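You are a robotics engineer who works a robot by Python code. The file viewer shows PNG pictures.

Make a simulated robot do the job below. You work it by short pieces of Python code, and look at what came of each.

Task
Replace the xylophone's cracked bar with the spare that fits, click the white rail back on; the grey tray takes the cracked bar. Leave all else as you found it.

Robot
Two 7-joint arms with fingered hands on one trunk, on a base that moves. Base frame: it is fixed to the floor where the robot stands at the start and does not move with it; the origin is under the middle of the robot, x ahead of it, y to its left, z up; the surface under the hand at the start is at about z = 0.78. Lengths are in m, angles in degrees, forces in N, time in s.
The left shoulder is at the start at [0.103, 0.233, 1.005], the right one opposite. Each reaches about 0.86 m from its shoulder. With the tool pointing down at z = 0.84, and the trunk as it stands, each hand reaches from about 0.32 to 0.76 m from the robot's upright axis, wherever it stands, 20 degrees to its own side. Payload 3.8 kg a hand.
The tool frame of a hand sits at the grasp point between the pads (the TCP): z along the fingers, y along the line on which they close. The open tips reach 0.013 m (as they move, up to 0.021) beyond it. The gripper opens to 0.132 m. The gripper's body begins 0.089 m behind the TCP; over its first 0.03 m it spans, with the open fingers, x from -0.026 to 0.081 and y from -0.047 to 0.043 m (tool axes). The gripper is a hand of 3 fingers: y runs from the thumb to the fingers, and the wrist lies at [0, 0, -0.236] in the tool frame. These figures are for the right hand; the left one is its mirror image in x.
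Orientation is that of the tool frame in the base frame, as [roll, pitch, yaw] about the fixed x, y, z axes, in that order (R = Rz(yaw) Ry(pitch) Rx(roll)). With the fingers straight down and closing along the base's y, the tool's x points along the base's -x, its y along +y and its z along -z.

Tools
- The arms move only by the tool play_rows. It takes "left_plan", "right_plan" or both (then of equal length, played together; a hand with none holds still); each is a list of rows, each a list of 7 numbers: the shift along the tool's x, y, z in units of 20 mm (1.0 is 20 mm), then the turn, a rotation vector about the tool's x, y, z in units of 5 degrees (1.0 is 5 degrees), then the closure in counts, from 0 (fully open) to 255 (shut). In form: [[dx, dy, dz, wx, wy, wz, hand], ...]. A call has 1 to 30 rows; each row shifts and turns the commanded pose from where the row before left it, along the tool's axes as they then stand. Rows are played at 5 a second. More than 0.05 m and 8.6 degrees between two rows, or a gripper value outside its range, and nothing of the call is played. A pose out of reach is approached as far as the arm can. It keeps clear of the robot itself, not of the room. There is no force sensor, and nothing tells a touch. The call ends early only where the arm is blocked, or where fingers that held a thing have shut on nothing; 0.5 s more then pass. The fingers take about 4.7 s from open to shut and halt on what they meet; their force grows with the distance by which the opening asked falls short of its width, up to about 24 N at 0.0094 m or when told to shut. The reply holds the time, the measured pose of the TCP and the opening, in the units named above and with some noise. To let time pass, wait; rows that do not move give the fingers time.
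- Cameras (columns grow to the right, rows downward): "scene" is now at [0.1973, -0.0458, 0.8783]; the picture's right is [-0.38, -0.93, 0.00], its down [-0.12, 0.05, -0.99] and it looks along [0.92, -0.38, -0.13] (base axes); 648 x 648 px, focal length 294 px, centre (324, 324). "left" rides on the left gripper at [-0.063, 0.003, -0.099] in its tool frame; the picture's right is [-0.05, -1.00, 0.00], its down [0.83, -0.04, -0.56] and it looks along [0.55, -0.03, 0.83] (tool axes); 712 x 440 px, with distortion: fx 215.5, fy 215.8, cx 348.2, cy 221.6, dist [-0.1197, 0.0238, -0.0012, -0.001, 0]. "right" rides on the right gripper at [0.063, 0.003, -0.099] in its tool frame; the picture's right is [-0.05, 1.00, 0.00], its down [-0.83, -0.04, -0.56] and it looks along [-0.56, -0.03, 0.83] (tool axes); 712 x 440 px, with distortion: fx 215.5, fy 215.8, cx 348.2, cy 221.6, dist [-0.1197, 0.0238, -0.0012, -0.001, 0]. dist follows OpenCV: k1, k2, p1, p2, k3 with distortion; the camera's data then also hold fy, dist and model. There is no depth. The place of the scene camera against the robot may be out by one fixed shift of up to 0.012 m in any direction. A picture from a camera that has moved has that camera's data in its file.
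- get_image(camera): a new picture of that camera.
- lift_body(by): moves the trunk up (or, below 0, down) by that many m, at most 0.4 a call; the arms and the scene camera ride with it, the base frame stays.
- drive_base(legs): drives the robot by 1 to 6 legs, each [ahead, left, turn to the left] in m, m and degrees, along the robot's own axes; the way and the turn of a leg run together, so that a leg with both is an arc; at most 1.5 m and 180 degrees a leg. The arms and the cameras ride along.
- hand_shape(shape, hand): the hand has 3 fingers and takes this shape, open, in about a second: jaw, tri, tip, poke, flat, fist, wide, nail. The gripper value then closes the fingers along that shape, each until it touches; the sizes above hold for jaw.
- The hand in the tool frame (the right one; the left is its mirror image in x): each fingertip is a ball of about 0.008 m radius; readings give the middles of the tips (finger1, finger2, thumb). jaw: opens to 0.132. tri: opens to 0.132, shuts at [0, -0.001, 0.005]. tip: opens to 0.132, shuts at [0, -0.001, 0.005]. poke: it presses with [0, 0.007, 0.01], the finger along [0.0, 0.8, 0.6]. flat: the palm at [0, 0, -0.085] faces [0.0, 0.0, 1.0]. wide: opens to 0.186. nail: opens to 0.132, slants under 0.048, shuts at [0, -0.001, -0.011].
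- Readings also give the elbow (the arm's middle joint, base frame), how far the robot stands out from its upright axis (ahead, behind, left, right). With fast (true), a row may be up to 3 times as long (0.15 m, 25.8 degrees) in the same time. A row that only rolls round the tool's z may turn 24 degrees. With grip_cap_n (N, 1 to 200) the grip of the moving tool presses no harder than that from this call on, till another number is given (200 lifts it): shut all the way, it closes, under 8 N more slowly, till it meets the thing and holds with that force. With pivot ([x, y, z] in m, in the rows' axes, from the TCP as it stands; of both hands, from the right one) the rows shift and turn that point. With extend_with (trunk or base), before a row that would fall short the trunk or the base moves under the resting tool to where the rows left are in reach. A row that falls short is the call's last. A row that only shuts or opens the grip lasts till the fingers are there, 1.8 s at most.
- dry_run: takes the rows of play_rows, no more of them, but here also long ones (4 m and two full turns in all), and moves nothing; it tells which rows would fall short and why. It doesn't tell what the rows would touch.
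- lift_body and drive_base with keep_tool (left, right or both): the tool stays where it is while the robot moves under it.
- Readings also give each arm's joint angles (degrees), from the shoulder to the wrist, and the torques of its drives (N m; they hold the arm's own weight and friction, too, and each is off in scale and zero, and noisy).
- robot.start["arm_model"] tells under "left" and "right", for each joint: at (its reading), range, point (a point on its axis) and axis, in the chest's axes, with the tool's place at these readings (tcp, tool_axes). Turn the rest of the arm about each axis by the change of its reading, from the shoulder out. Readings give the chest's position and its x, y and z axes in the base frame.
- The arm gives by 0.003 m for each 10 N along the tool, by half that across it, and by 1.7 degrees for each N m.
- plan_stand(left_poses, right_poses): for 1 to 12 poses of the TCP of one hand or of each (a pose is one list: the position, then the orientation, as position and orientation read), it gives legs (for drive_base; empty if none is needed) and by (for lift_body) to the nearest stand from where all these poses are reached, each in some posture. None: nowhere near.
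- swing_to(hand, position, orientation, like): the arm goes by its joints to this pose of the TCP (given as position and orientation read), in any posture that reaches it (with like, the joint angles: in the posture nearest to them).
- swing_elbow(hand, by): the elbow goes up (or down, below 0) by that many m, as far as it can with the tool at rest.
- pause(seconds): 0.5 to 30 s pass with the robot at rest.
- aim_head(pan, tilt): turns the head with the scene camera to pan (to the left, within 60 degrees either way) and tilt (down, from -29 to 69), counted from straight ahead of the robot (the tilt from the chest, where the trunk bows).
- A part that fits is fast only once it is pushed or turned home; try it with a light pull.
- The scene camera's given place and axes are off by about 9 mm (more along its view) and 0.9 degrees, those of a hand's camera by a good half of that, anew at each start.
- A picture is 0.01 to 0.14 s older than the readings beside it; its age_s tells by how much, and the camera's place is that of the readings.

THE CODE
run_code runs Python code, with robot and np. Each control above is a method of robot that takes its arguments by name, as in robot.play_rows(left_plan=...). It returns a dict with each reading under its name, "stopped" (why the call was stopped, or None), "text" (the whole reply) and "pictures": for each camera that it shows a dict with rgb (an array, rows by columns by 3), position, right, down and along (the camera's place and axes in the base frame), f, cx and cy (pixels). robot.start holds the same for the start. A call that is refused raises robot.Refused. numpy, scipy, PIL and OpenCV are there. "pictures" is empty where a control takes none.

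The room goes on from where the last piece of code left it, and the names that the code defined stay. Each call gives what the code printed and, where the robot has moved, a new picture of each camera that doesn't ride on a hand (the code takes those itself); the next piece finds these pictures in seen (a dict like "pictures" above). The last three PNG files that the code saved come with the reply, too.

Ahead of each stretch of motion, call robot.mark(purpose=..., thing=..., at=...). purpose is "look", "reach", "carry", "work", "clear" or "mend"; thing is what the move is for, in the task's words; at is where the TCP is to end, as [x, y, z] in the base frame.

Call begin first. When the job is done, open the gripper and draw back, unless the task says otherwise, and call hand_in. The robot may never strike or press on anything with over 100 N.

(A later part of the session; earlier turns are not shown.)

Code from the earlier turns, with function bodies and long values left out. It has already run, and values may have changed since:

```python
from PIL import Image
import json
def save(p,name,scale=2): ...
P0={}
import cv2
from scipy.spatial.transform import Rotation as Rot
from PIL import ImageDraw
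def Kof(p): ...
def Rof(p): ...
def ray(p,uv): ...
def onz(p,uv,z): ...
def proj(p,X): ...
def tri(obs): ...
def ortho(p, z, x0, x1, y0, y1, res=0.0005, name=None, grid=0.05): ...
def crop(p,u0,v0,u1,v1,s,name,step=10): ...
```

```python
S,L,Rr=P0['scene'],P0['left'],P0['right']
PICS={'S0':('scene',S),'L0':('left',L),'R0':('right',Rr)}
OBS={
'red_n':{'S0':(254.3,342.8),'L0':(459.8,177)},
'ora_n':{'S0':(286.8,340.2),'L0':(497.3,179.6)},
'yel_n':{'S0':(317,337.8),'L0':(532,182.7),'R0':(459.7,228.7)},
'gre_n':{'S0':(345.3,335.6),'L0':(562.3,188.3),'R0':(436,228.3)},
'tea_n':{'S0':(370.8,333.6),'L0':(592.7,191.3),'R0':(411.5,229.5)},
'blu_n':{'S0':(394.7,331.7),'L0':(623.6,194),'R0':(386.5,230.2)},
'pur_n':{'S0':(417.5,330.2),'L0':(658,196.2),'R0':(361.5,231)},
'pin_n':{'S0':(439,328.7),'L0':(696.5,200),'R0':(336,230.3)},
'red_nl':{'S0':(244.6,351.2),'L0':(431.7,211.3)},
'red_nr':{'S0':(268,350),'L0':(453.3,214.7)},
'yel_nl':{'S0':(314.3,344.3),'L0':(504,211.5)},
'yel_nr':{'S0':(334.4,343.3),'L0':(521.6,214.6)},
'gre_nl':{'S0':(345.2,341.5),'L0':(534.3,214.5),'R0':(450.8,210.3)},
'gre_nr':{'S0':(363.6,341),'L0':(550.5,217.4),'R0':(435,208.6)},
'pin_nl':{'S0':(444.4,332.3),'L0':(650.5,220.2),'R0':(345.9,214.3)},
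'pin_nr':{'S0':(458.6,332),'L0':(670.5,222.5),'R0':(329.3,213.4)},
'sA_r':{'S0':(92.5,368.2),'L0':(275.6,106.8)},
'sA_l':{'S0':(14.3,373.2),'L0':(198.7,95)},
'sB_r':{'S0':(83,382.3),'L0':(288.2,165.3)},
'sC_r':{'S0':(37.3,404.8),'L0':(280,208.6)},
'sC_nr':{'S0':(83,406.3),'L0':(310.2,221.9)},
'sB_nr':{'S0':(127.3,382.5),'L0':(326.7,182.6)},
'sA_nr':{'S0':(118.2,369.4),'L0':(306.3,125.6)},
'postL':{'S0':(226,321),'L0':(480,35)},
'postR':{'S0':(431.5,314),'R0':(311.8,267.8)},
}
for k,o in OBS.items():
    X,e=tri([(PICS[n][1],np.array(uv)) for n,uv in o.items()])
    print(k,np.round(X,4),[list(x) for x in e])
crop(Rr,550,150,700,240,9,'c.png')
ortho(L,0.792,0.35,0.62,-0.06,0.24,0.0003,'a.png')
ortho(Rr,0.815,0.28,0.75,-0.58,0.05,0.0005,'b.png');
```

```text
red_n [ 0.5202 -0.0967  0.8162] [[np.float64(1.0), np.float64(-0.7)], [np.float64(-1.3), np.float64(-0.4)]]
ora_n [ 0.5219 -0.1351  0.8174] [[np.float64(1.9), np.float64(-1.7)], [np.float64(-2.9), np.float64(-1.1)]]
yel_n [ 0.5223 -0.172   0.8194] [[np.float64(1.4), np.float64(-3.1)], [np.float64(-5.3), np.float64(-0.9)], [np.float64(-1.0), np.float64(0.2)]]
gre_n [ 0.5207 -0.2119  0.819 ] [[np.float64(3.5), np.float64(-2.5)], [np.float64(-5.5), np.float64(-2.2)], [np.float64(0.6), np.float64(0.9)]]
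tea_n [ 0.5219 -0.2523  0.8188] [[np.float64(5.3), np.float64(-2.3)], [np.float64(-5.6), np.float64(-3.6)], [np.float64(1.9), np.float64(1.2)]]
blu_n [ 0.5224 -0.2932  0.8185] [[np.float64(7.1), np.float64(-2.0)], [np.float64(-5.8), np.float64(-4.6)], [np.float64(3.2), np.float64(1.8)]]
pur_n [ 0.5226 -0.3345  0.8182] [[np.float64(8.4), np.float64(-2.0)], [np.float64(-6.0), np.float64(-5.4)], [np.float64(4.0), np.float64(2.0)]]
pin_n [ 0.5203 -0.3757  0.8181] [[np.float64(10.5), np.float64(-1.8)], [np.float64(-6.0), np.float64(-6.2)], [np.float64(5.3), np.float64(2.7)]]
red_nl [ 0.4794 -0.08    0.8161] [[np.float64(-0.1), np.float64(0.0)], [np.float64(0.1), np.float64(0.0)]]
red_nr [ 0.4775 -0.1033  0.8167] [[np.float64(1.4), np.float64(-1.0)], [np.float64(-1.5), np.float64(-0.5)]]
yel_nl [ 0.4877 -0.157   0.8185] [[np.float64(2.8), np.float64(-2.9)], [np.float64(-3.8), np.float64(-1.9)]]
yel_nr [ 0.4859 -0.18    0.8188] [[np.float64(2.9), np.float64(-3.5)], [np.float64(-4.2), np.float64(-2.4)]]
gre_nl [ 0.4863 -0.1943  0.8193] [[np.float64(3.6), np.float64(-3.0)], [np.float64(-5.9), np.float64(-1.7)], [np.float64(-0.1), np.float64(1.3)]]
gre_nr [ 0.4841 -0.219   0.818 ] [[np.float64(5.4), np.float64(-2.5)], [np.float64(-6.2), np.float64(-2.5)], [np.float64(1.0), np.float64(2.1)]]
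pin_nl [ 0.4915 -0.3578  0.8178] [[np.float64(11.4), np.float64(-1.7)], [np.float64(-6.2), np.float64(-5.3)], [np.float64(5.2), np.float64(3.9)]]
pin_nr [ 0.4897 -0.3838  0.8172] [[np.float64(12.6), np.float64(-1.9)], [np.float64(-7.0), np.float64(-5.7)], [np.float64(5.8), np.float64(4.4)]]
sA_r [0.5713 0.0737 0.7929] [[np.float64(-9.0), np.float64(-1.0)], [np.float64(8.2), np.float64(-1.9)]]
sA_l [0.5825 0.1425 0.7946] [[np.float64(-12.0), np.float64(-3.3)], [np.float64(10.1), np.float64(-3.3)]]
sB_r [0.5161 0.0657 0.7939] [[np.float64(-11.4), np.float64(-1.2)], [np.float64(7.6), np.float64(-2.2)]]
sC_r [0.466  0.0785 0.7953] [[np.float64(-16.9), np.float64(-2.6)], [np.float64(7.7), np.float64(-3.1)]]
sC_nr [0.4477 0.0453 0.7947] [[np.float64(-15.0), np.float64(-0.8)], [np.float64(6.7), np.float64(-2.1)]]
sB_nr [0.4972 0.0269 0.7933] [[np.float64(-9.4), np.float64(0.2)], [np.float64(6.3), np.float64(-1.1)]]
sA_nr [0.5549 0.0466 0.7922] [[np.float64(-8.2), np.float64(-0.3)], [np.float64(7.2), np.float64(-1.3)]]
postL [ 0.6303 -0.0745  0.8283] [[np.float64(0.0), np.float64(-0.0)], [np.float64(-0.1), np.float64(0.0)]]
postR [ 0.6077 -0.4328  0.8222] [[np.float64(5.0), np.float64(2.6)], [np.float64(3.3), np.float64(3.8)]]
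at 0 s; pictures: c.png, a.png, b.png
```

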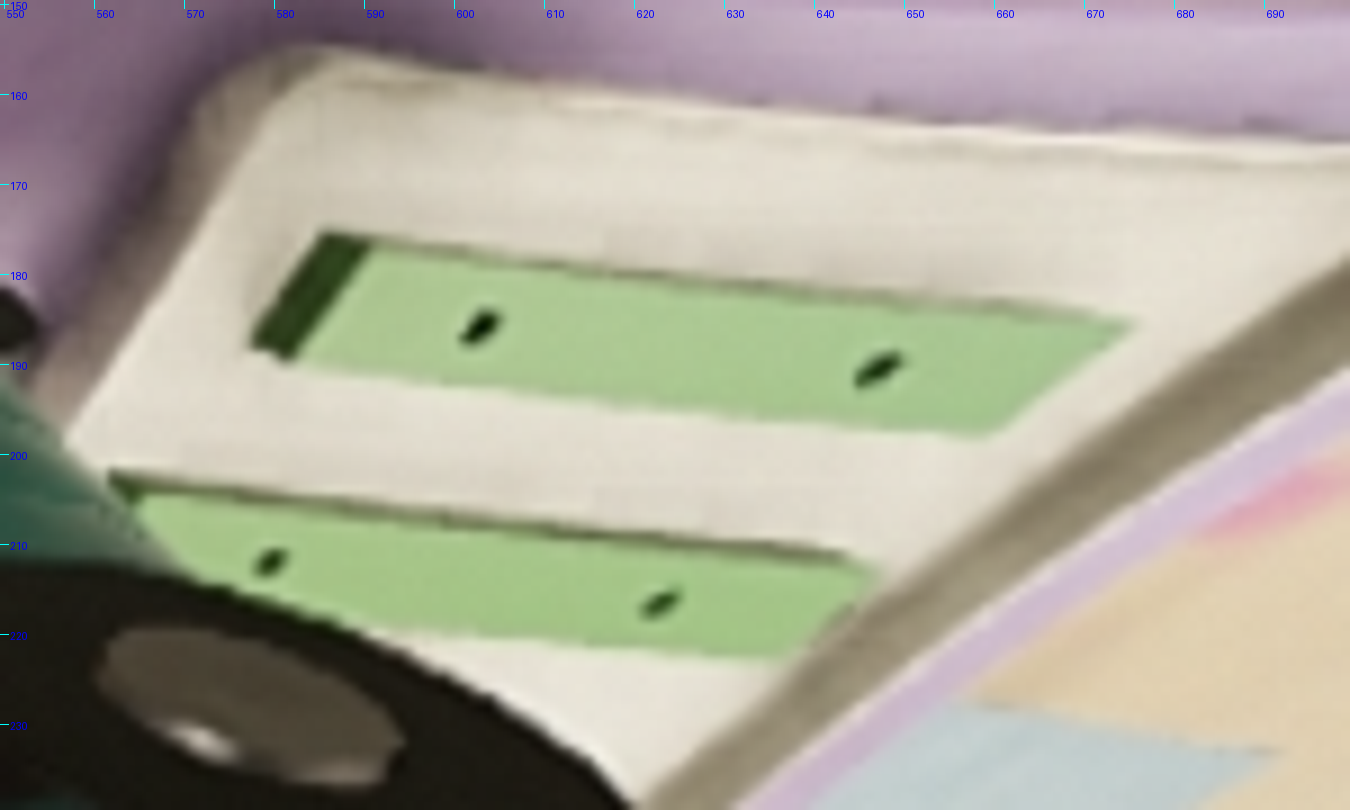

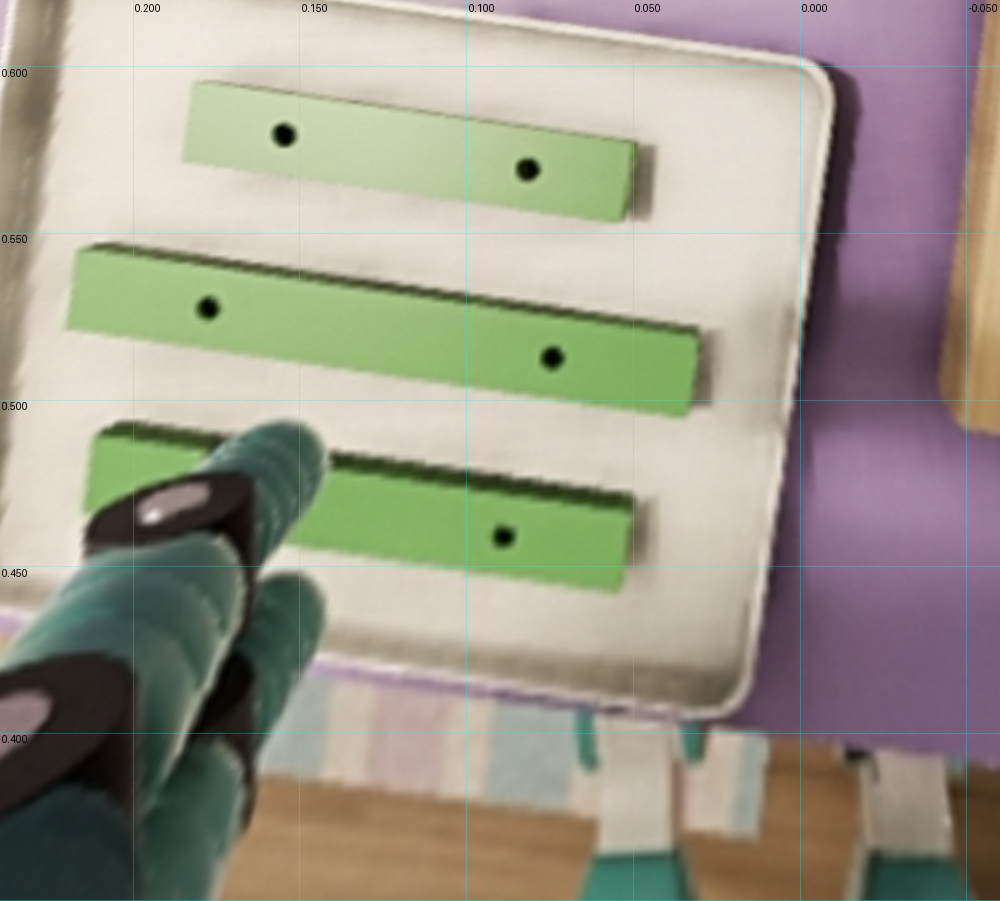

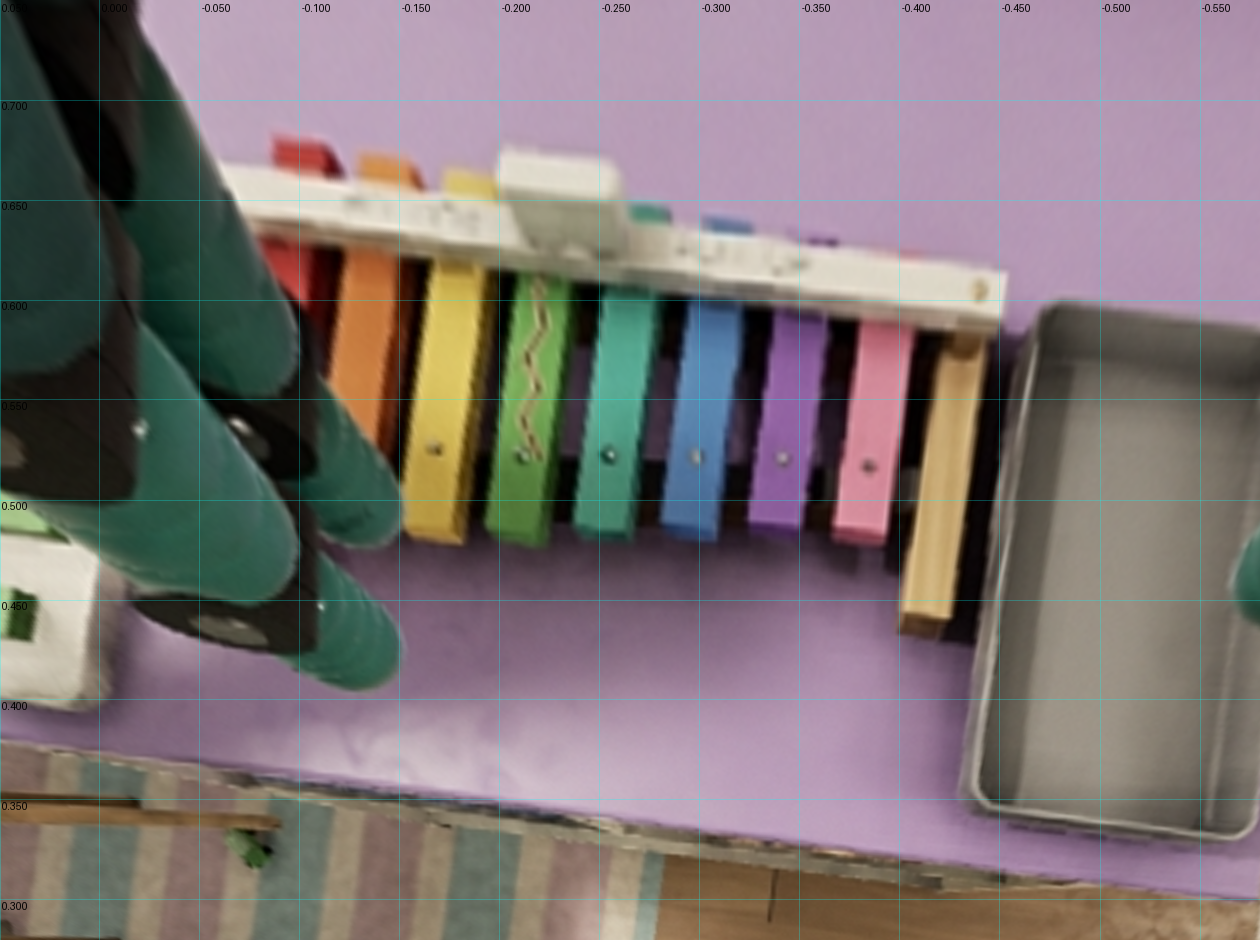

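```python
def pose(r,h):
    return np.array(r[h+'_position'],float),Rot.from_euler('xyz',r[h+'_orientation'],degrees=True).as_matrix()
def tips(r,h):
    p,R=pose(r,h); return p+np.array(r[h+'_fingertips'])@R.T
def tiles(items,name,half=22,s=9,cols=4):
    ims=[]
    for p,uv,marks in items:
        u0=int(round(uv[0]))-half;v0=int(round(uv[1]))-half
        I=Image.fromarray(np.asarray(p['rgb']).astype(np.uint8)).crop((u0,v0,u0+2*half,v0+2*half)).resize((2*half*s,2*half*s),Image.BICUBIC)
        D=ImageDraw.Draw(I,'RGBA')
        st=5 if half<=25 else 10
        for u in range(int(np.ceil(u0/st)*st),u0+2*half,st):
            c=(u-u0+.5)*s;D.line([(c,0),(c,8)],fill=(0,255,255,255));D.text((c-8,8),str(u),fill=(255,0,255,255))
        for v in range(int(np.ceil(v0/st)*st),v0+2*half,st):
            c=(v-v0+.5)*s;D.line([(0,c),(8,c)],fill=(0,255,255,255));D.text((10,c-4),str(v),fill=(255,0,255,255))
        for m in marks:
            x=(m[0]-u0+.5)*s;y=(m[1]-v0+.5)*s
            D.line([(x-4,y),(x+4,y)],fill=(255,0,0,255));D.line([(x,y-4),(x,y+4)],fill=(255,0,0,255))
            if len(m)>2: D.ellipse([x-m[2]*s,y-m[2]*s,x+m[2]*s,y+m[2]*s],outline=(255,0,0,255))
        ims.append(I)
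    w=2*half*s;rows=(len(ims)+cols-1)//cols
    M=Image.new('RGB',(w*min(cols,len(ims)),w*rows))
    for i,I in enumerate(ims): M.paste(I,((i%cols)*w,(i//cols)*w))
    M.save(name)
it=[]
for p,h in [(S,'left'),(S,'right'),(L,'left'),(Rr,'right')]:
    for t in tips(robot.start,h):
        uv=proj(p,t); rad=0.008*p['f']/((t-p['position'])@p['along'])
        it.append((p,uv,[(uv[0],uv[1],rad)])); print(h,t.round(4),uv.round(1))
tiles(it,'a.png',half=28,s=7,cols=3)
```

```text
left [0.5409 0.089  0.9054] [ 35.9 254.3]
left [0.517  0.0884 0.9058] [ 21.7 251. ]
left [ 0.5294 -0.0609  0.9064] [216.3 258. ]
right [ 0.3534 -0.2832  1.0089] [543.2 105.1]
right [ 0.3775 -0.2835  1.0086] [511.7 122.3]
right [ 0.3652 -0.4323  1.0099] [630.5 146.6]
left [0.5409 0.089  0.9054] [209.5 185.2]
left [0.517  0.0884 0.9058] [221.4 221.8]
left [ 0.5294 -0.0609  0.9064] [471.3 216.4]
right [ 0.3534 -0.2832  1.0089] [478.6 189.7]
right [ 0.3775 -0.2835  1.0086] [467.4 225.3]
right [ 0.3652 -0.4323  1.0099] [220.6 220.4]
at 0 s; pictures: a.png
```

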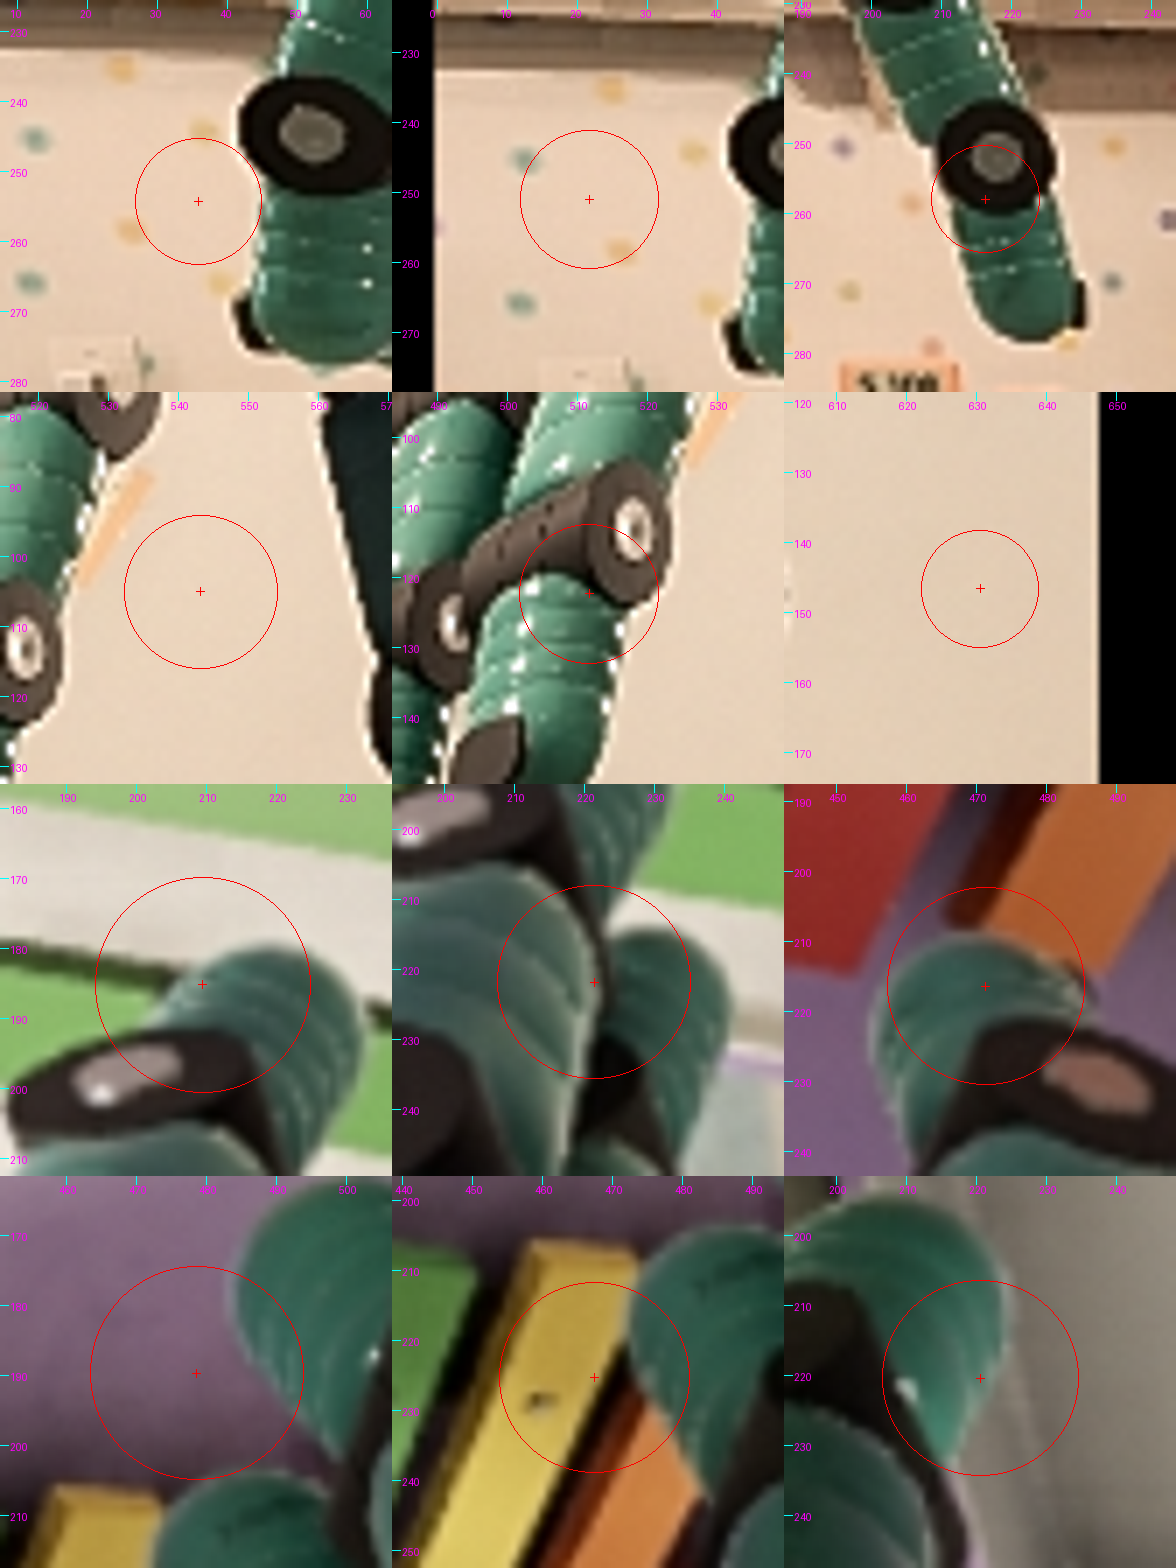

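```python
it=[(S,(66,270),[(67,270,8)]),(S,(54,268),[(54,268,9)]),(S,(222,271),[(222.3,271.3,7.2)]),
(S,(503,145),[(503,145,10)]),(S,(480,156),[(480,156,9)]),(S,(587,171),[(587,171,10)]),
(L,(218,194),[(218.5,194,14)]),(L,(228,226),[(228.5,226.5,12.5)]),(L,(469,222),[(469,222.5,14)]),
(Rr,(501,180),[(502,180,18)]),(Rr,(488,218),[(488,218.5,15.5)]),(Rr,(208,210),[(208,210.5,16)])]
tiles(it,'a.png',half=24,s=8,cols=3)
```

```text
at 0 s; pictures: a.png
```

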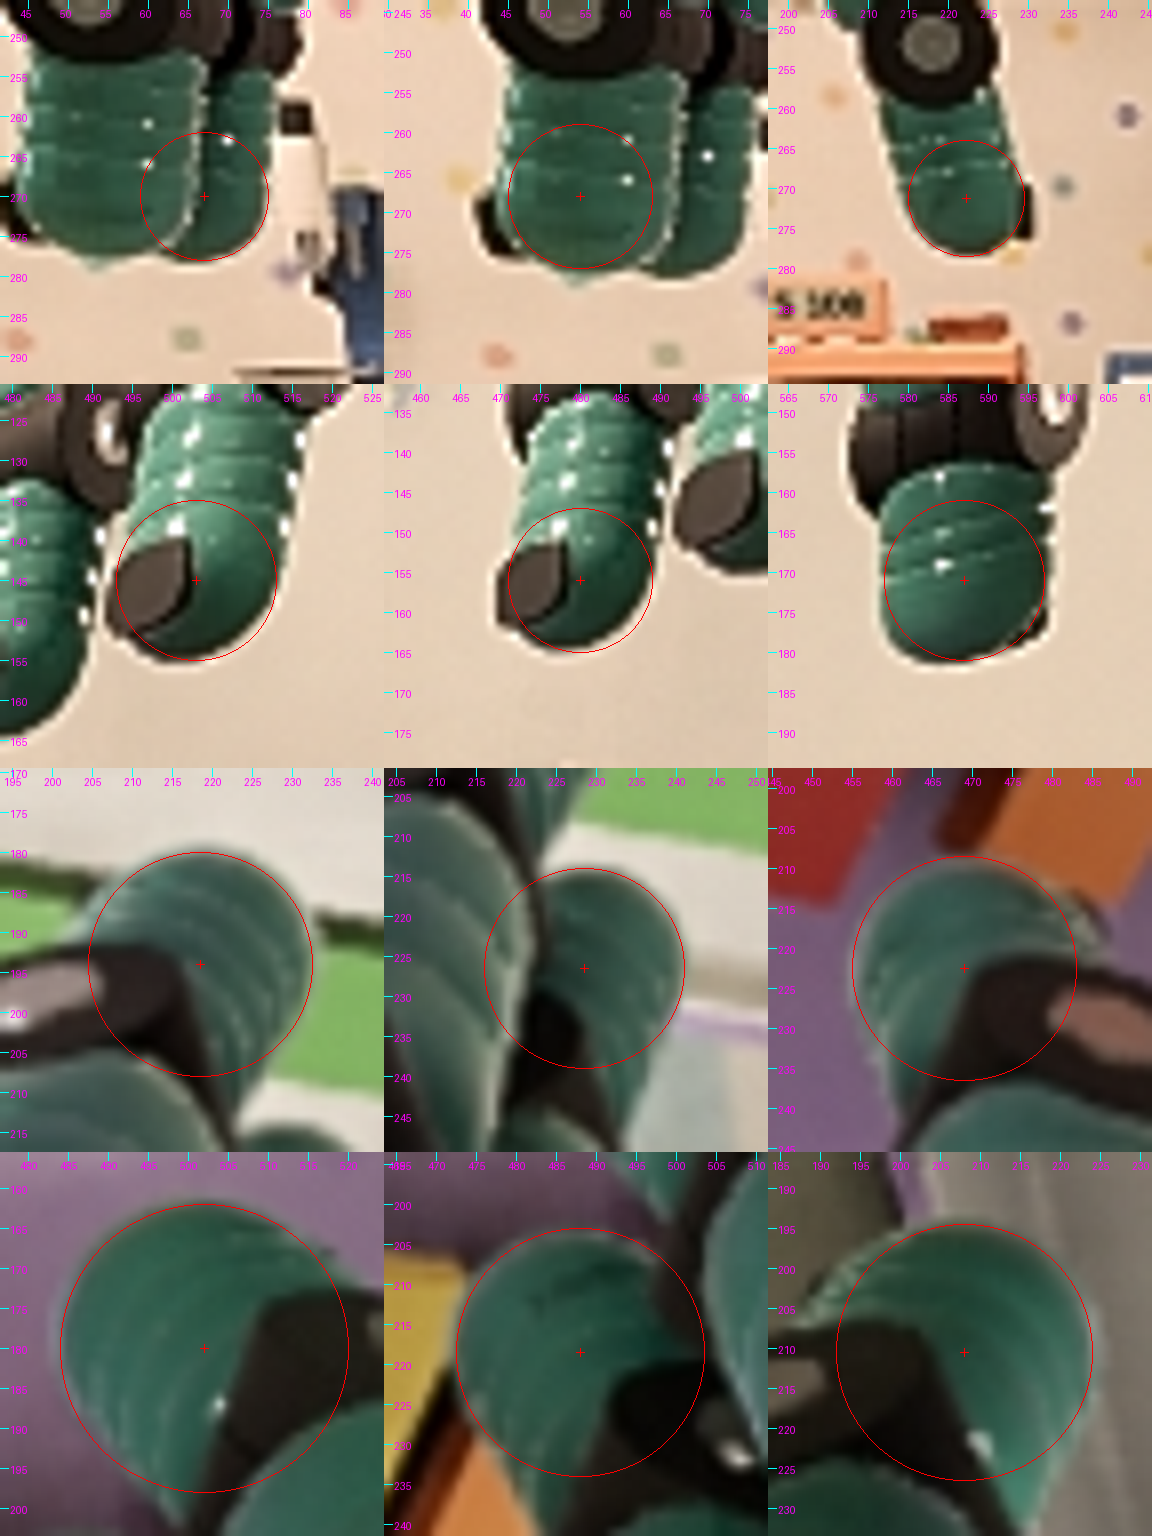

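```python
from scipy.optimize import least_squares
np.set_printoptions(suppress=True,precision=4,linewidth=160)
CAL={c:np.zeros(6) for c in ['scene','left','right']}
def cor(p,c,x=None):
    if x is None: x=CAL[c]
    R=Rof(p); U,_,Vt=np.linalg.svd(R); R=U@Vt
    q=dict(p); q['position']=np.array(p['position'])+x[:3]@R
    R2=Rot.from_rotvec(x[3:]).as_matrix().T@R
    q['right'],q['down'],q['along']=R2
    return q
TL=tips(robot.start,'left');TR=tips(robot.start,'right')
KNOWN=[('S0',TL[0],(66,269.7),1),('S0',TL[1],(54.5,267.8),1),('S0',TL[2],(222,271.2),1),
('S0',TR[0],(503.3,144.5),1),('S0',TR[1],(479.8,155.5),1),('S0',TR[2],(587.3,171.7),1),
('L0',TL[0],(218.2,194),1),('L0',TL[1],(228,226.5),1),('L0',TL[2],(469,222.5),1),
('R0',TR[0],(503,180),1),('R0',TR[1],(489,219),1),('R0',TR[2],(207,210.7),1)]
OBS['sC_r']['R0']=(603,185.9);OBS['sB_r']['R0']=(579.6,211.9)
OBS['sB_l']={'L0':(191.8,149.4),'R0':(622.8,216.5)}
OBS['sC_l']={'R0':(647,190.5)}
OBS['sC_fl']={'L0':(175.1,182),'R0':(659.3,197.9)}
OBS['sC_fr']={'L0':(312.8,204.5),'R0':(582,189.9),'S0':(96.6,394.7)}
OBS['sC_nr']['R0']=(591,176.5)
OBS['sC_nl']={'R0':(676.3,185.2)}
OBS['sB_nl']={'L0':(158.3,154.8),'R0':(647.5,212.7)}
OBS['sB_fl']={'L0':(153,132.5),'R0':(636,222.7)}
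OBS['sB_fr']={'L0':(330.2,161),'S0':(135.2,375.6)}
OBS['sA_fr']={'L0':(309.5,98.7),'S0':(126,363.7)}
OBS['sA_fl']={'L0':(166.8,76.2)};OBS['sA_nl']={'L0':(171.7,104.7)}
for k,uv in dict(red=(251.7,329.8),ora=(278,328.8),yel=(303,327.6),gre=(327.2,327),tea=(350,325.5),blu=(372,324.6),pur=(393,323.7),pin=(413,322.8)).items():
    pass
def group(k):
    if k[:3] in ('red','ora','yel','gre','tea','blu','pur','pin'): return 0
    if k[0]=='s' and k[1] in 'ABC': return 1
    if k.startswith('post') or k.startswith('rail'): return 2
    return None
PT={}
DP={}
def CP(n):
    c,p=PICS[n]; return cor(p,c,CAL[c]+DP.get(n,0))
def bundle(show=True):
    keys=list(OBS); cams=list(CAL); pn=list(PICS)
    x0=[np.concatenate([CAL[c] for c in cams]),[0.815,0.79,0.83],np.zeros(6*len(pn))]
    for k in keys:
        if k not in PT:
            o=OBS[k]
            if len(o)>1: PT[k]=tri([(CP(n),np.array(uv)) for n,uv in o.items()])[0]
            else:
                n,uv=list(o.items())[0]; PT[k]=onz(CP(n),uv,[0.815,0.79,0.83][group(k)])
        x0.append(PT[k])
    x0=np.concatenate(x0); off=21+6*len(pn)
    idx={n:[i for i,k in enumerate(keys) if n in OBS[k]] for n in pn}
    uvs={n:np.array([OBS[keys[i]][n] for i in idx[n]]) for n in pn}
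    def res(x,det=False):
        cal={c:x[6*i:6*i+6] for i,c in enumerate(cams)}; zs=x[18:21]; X=x[off:].reshape(-1,3); dp=x[21:off].reshape(-1,6)
        Q={n:cor(PICS[n][1],PICS[n][0],cal[PICS[n][0]]+dp[j]) for j,n in enumerate(pn)}
        r=[(dp/np.array([.0003]*3+[.001]*3)).ravel()]
        for c in cams:
            r.append(cal[c]/(np.array([.012,.012,.02,.02,.02,.02])*(1 if c=='scene' else .6)))
        for n in pn:
            if idx[n]:
                e=proj(Q[n],X[idx[n]])-uvs[n]; r.append(e.ravel()/0.5)
                if det: print(n,'rms',np.sqrt((e**2).mean()).round(2),[(keys[i],e[j].round(1).tolist()) for j,i in enumerate(idx[n]) if np.abs(e[j]).max()>1.2])
        for n,Xk,uv,s in KNOWN:
            e=proj(Q[n],Xk)-uv; r.append(e/s)
            if det and np.abs(e).max()>1.2: print('known',n,e.round(1))
        r.append([(X[i,2]-zs[group(k)])/0.0003 for i,k in enumerate(keys) if group(k) is not None])
        return np.concatenate(r)
    s=least_squares(res,x0,loss='soft_l1',f_scale=2,x_scale=0.001)
    for i,c in enumerate(cams): CAL[c]=s.x[6*i:6*i+6]; print(c,CAL[c][:3]*1000,np.degrees(CAL[c][3:]))
    for j,n in enumerate(pn): DP[n]=s.x[21+6*j:27+6*j]
    print('planes',s.x[18:21]); res(s.x,True)
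    for i,k in enumerate(keys):
        PT[k]=s.x[off+3*i:off+3+3*i]
        if show: print(k,PT[k])
bundle()
for b in 'ABC': print(b,np.linalg.norm(PT['s%s_l'%b]-PT['s%s_r'%b]),np.linalg.norm(PT['s%s_fl'%b]-PT['s%s_fr'%b]),np.linalg.norm(PT['s%s_nr'%b]-PT['s%s_fr'%b]))
```

```text
scene [  5.7307  -9.3239 -38.1036] [-0.6186  0.2168  0.1513]
left [-0.8861 -3.4229 -5.207 ] [ 0.1419 -0.3515 -0.3439]
right [-2.9127  3.156  16.6374] [-0.4381  0.1513 -0.5362]
planes [0.8175 0.7928 0.8329]
S0 rms 0.2 []
L0 rms 0.16 []
R0 rms 0.21 []
known S0 [-1.7 -0.1]
known L0 [ 0.  -1.6]
known R0 [ 0.6 -1.6]
red_n [ 0.5264 -0.0951  0.8176]
ora_n [ 0.5271 -0.1366  0.8176]
yel_n [ 0.5273 -0.1786  0.8175]
gre_n [ 0.5245 -0.2201  0.8176]
tea_n [ 0.5245 -0.2616  0.8176]
blu_n [ 0.524  -0.303   0.8176]
pur_n [ 0.5233 -0.3444  0.8176]
pin_n [ 0.5202 -0.3853  0.8176]
red_nl [ 0.4856 -0.0774  0.8175]
red_nr [ 0.483  -0.1027  0.8175]
yel_nl [ 0.4912 -0.1614  0.8175]
yel_nr [ 0.4883 -0.1867  0.8174]
gre_nl [ 0.49   -0.2028  0.8176]
gre_nr [ 0.4871 -0.2283  0.8173]
pin_nl [ 0.4916 -0.3683  0.8176]
pin_nr [ 0.4893 -0.3941  0.8175]
sA_r [0.5752 0.0856 0.7928]
sA_l [0.5855 0.1597 0.7928]
sB_r [0.5182 0.0778 0.7928]
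sC_r [0.4646 0.0924 0.7929]
sC_nr [0.447  0.0569 0.7927]
sB_nr [0.5005 0.0366 0.7928]
sA_nr [0.5591 0.0569 0.7927]
postL [ 0.6358 -0.0703  0.8329]
postR [ 0.5908 -0.4334  0.8329]
sB_l [0.5329 0.1827 0.7928]
sC_l [0.4773 0.1829 0.7928]
sC_fl [0.4939 0.2175 0.7928]
sC_fr [0.4717 0.0539 0.7929]
sC_nl [0.4696 0.2205 0.7928]
sB_nl [0.5266 0.226  0.7928]
sB_fl [0.5503 0.223  0.7928]
sB_fr [0.5247 0.0336 0.7927]
sA_fr [0.5831 0.0535 0.7927]
sA_fl [0.6017 0.1875 0.7928]
sA_nl [0.5772 0.191  0.7928]
A 0.07481518721168595 0.13525010635242918 0.02425926096157108
B 0.10590210515990538 0.19105665914326783 0.02441797141464163
C 0.09139835003057584 0.16500866216266627 0.024918910778138154
at 0 s; pictures: none, as the robot has not moved
```

```python
Sc,Lc,Rc=CP('S0'),CP('L0'),CP('R0')
ortho(Lc,0.8175,0.45,0.72,-0.35,-0.02,0.00025,'a.png')
ortho(Rc,0.8175,0.28,0.95,-0.65,0.0,0.0005,'b.png');
crop(Rr,390,260,440,295,24,'c.png',step=5)
for nm,o in dict(knob_tl=[(Sc,(325.5,303.5)),(Rc,(429.5,279.8))],knob_tr=[(Sc,(353.5,303.3)),(Rc,(401,279))],
  railR_near_top=[(Sc,(440.3,315.3)),(Rc,(305.3,262.5))],railR_near_bot=[(Sc,(440.3,320.3)),(Rc,(305.3,259.5))],
  railL_near_top=[(Sc,(217.5,323.7)),(Lc,(457.5,47))],railL_near_bot=[(Sc,(217.5,329.2)),(Lc,(454.5,52))],
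  gre_nl_bot=[(Sc,(345.3,350.3)),(Lc,(528.5,209.5))],
  frameL_top=[(Sc,(232.5,361)),(Lc,(421,192.5))],
  frameR_top=[(Sc,(494.5,343)),(Rc,(305.5,191.3))],
  frameR_bot=[(Sc,(482,360)),(Rc,(322.5,185.5))]).items():
    X,e=tri([(p,np.array(u)) for p,u in o]);print(nm,X,np.array(e).ravel())
```

```text
knob_tl [ 0.6082 -0.2266  0.8562] [0.7 0.7 0.7 0.6]
knob_tr [ 0.6041 -0.2769  0.8551] [0.8 0.8 0.8 0.8]
railR_near_top [ 0.5792 -0.4437  0.8309] [-0. -0. -0. -0.]
railR_near_bot [ 0.5809 -0.4456  0.8214] [-0.1 -0.1 -0.1 -0.1]
railL_near_top [ 0.6275 -0.0573  0.8307] [-0.   0.   0.1  0. ]
railL_near_bot [ 0.6253 -0.0578  0.823 ] [ 0.7 -0.3 -1.4 -0.1]
gre_nl_bot [ 0.4901 -0.2032  0.8063] [ 0.2 -0.2 -0.3 -0.1]
frameL_top [ 0.5005 -0.0656  0.8041] [-0.1  0.   0.1  0. ]
frameR_top [ 0.4555 -0.4285  0.8037] [-0.1 -0.  -0.1 -0.1]
frameR_bot [ 0.4566 -0.4054  0.7808] [-0.8 -0.3 -0.4 -0.6]
at 0 s; pictures: a.png, b.png, c.png
```

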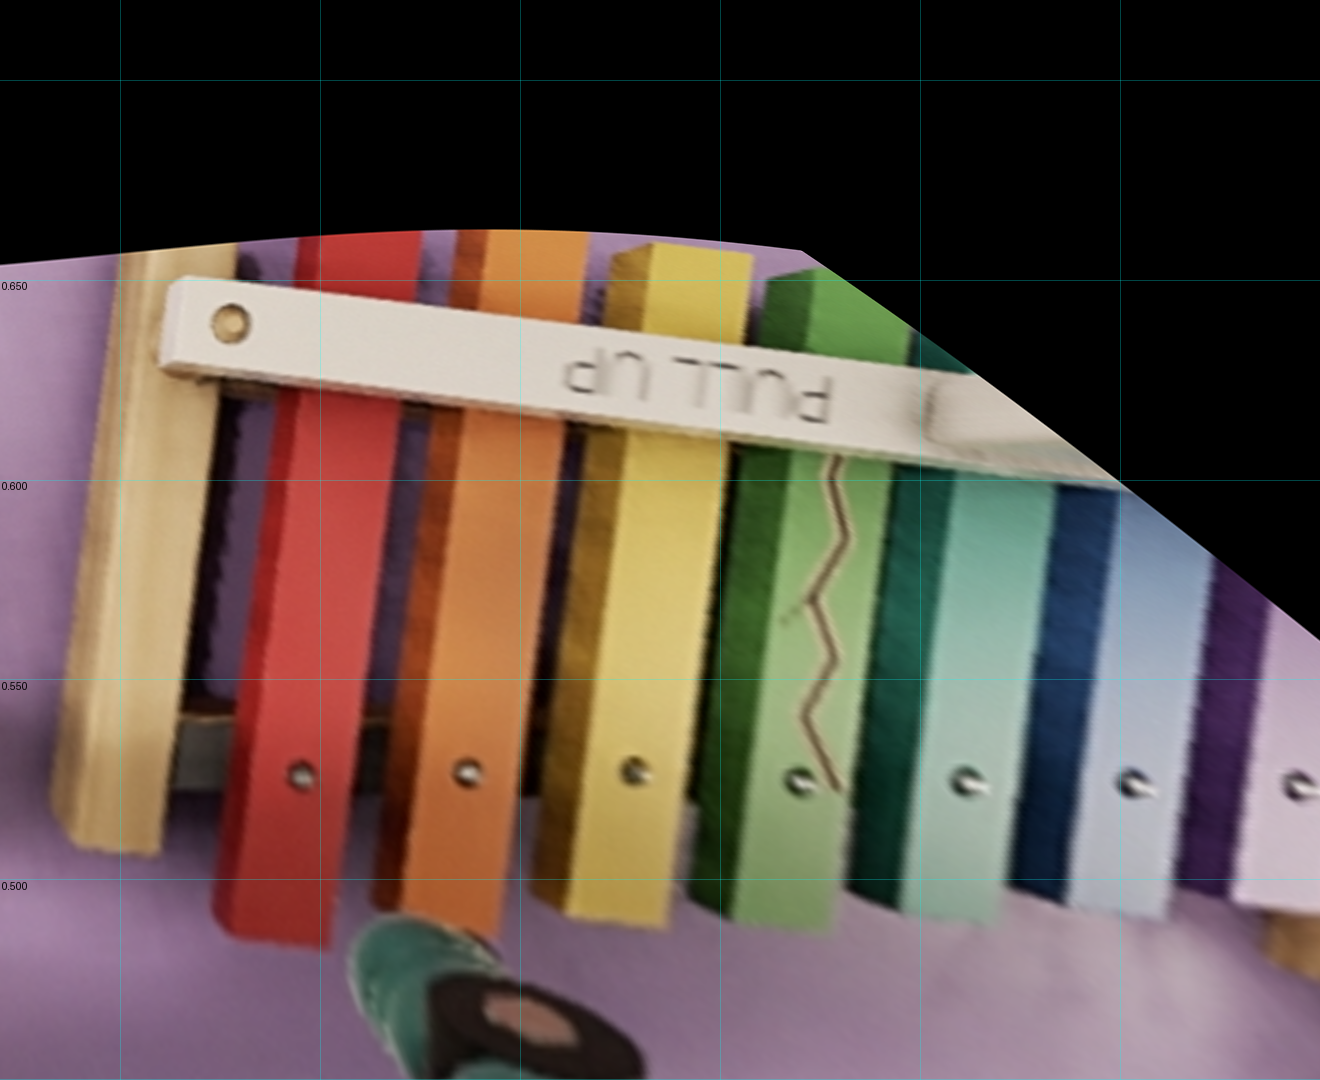

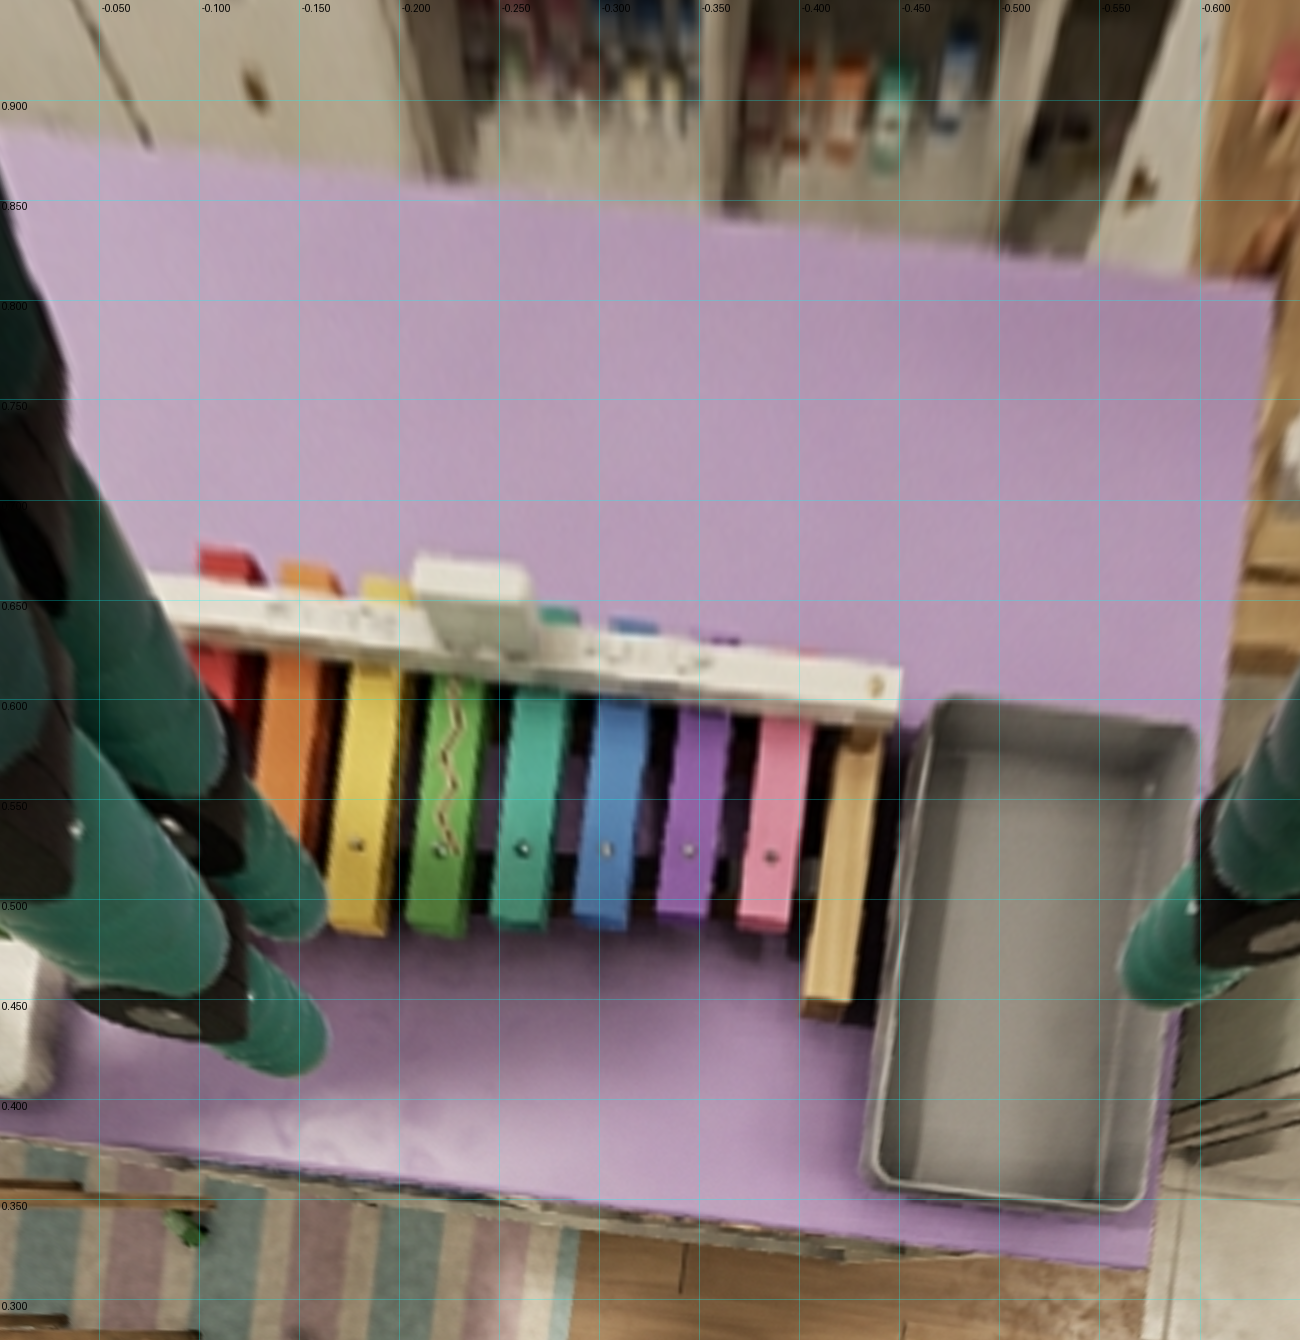

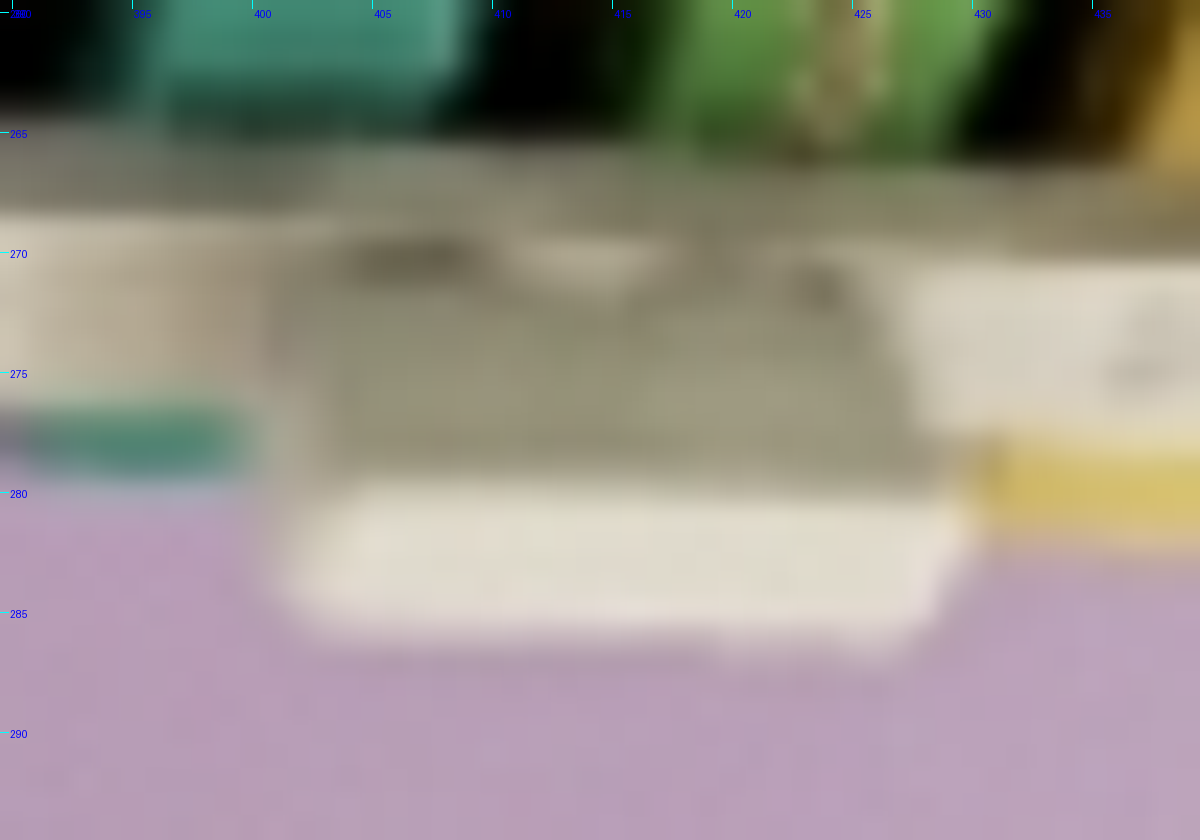

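```python
from scipy.interpolate import PchipInterpolator
from scipy.spatial.transform import Slerp
def Rdown(yaw): return Rot.from_euler('xyz',[180,0,180+yaw],degrees=True).as_matrix()
def eul(R): return Rot.from_matrix(R).as_euler('xyz',degrees=True)
CMD={h:pose(robot.start,h) for h in ['left','right']}
GRIP={'left':0,'right':0}
def torows(p,R,poses):
    rows=[]
    for q,Q,g in poses:
        d=R.T@(q-p)/0.02; w=np.degrees(Rot.from_matrix(R.T@Q).as_rotvec())/5
        rows.append([float(v) for v in (*d,*w,g)]); p,R=q,Q
    return rows
def ease(n,a=0.25):
    t=(np.arange(n)+.5)/n; v=np.minimum(1,np.minimum(t,1-t)/a); v=np.sin(v*np.pi/2); s=np.cumsum(v); return s/s[-1]
def path(p0,R0,pts,R1,g,n,rot=(0,1),blend=0.04):
    P=[np.array(p0,float)]+[np.array(q,float) for q in pts]; D=[P[0]]
    for i in range(1,len(P)-1):
        a=P[i-1]-P[i];b=P[i+1]-P[i];la=np.linalg.norm(a);lb=np.linalg.norm(b)
        A=P[i]+a/la*min(blend,la/2);B=P[i]+b/lb*min(blend,lb/2)
        for t in np.linspace(0,1,15): D.append((1-t)**2*A+2*t*(1-t)*P[i]+t*t*B)
    D.append(P[-1]);D=np.array(D);l=np.r_[0,np.cumsum(np.linalg.norm(np.diff(D,axis=0),axis=1)+1e-9)]
    sl=Slerp([0,1],Rot.from_matrix([R0,R1]));out=[]
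    for i,s in enumerate(ease(n)):
        q=np.array([np.interp(s*l[-1],l,D[:,k]) for k in range(3)])
        u=float(np.clip((s-rot[0])/(rot[1]-rot[0]),0,1))
        out.append((q,sl(u).as_matrix(),g(s) if callable(g) else g))
    return out
def rep(r,h):
    print('t',r['time'],'stopped',r['stopped'],'|',h,r[h+'_position'],r[h+'_orientation'],'w',r[h+'_grip_width'],'\n tips',r[h+'_fingertips'],'\n q',r[h+'_joint angles'],'tau',r[h+'_joint torques'],'\n elbow',r[h+'_elbow'],'chest',r['chest position'],'base',r['robot x, y, heading'])
def play(h,poses,**kw):
    global last
    rows=torows(*CMD[h],poses)
    last=robot.play_rows(**{h+'_plan':rows},**kw)
    CMD[h]=poses[-1][:2];GRIP[h]=poses[-1][2]
    rep(last,h);print(' cmd',CMD[h][0],eul(CMD[h][1]))
    if last['stopped']: print(last['text'])
    return last
def go(h,pts,R1,g,n,rot=(0,1),blend=0.04,**kw):
    return play(h,path(*CMD[h],pts,CMD[h][1] if R1 is None else R1,GRIP[h] if g is None else g,n,rot,blend),**kw)
READ={}
def snap(c,n):
    r=robot.get_image(camera=c);PICS[n]=(c,r['pictures'][c]);READ[n]=r;return CP(n)
knob=np.array([0.6133,-0.2519,0.851]);YX=-97.07
for yaw in (YX,YX+180):
    seq=[(knob+[0,0,.05],Rdown(yaw),160),(knob,Rdown(yaw),160),(np.array([.425,-.215,.81]),Rdown(yaw),160),(np.array([.57,-.226,.81]),Rdown(yaw),0),(np.array([.48,-.51,.79]),Rdown(yaw),0),(np.array([.48,-.3,.89]),Rdown(-8),0)]
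    print(robot.dry_run(right_plan=torows(*CMD['right'],seq))['text'])
print(robot.plan_stand(left_poses=[[.57,-.226,.81,*eul(Rdown(YX))],[.471,.138,.785,*eul(Rdown(-8))]])['text'])
print(robot.plan_stand(right_poses=[[.57,-.226,.81,*eul(Rdown(YX))],[.471,.138,.785,*eul(Rdown(-8))]])['text'])
ortho(Rc,0.855,0.57,0.66,-0.32,-0.19,0.0002,'a.png',grid=0.01);
```

```text
right hand would fall short: row 1, 2, 3, 4 (row 1: joint 2 at its end (1 is at the shoulder); short by 0.045 m and 15.0 degrees; another posture of the arm reaches the last pose; with extend_with the robot looks for a place from which the rows are in reach)
right fingertips at the last pose, as now bent (base frame): [[0.479, -0.225, 0.886], [0.503, -0.228, 0.886], [0.47, -0.374, 0.887]]
right hand would fall short: row 1, 2, 4 (row 1: joint 2 at its end (1 is at the shoulder); short by 0.046 m and 13.0 degrees; another posture of the arm reaches the last pose; with extend_with the robot looks for a place from which the rows are in reach)
right fingertips at the last pose, as now bent (base frame): [[0.479, -0.225, 0.886], [0.503, -0.228, 0.886], [0.47, -0.374, 0.887]]
legs: [[0.075, -0.15, 0.0]]
by: 0.0
legs: [[0.075, 0.0, 0.0]]
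by: 0.0
at 0 s; pictures: scene, a.png
```

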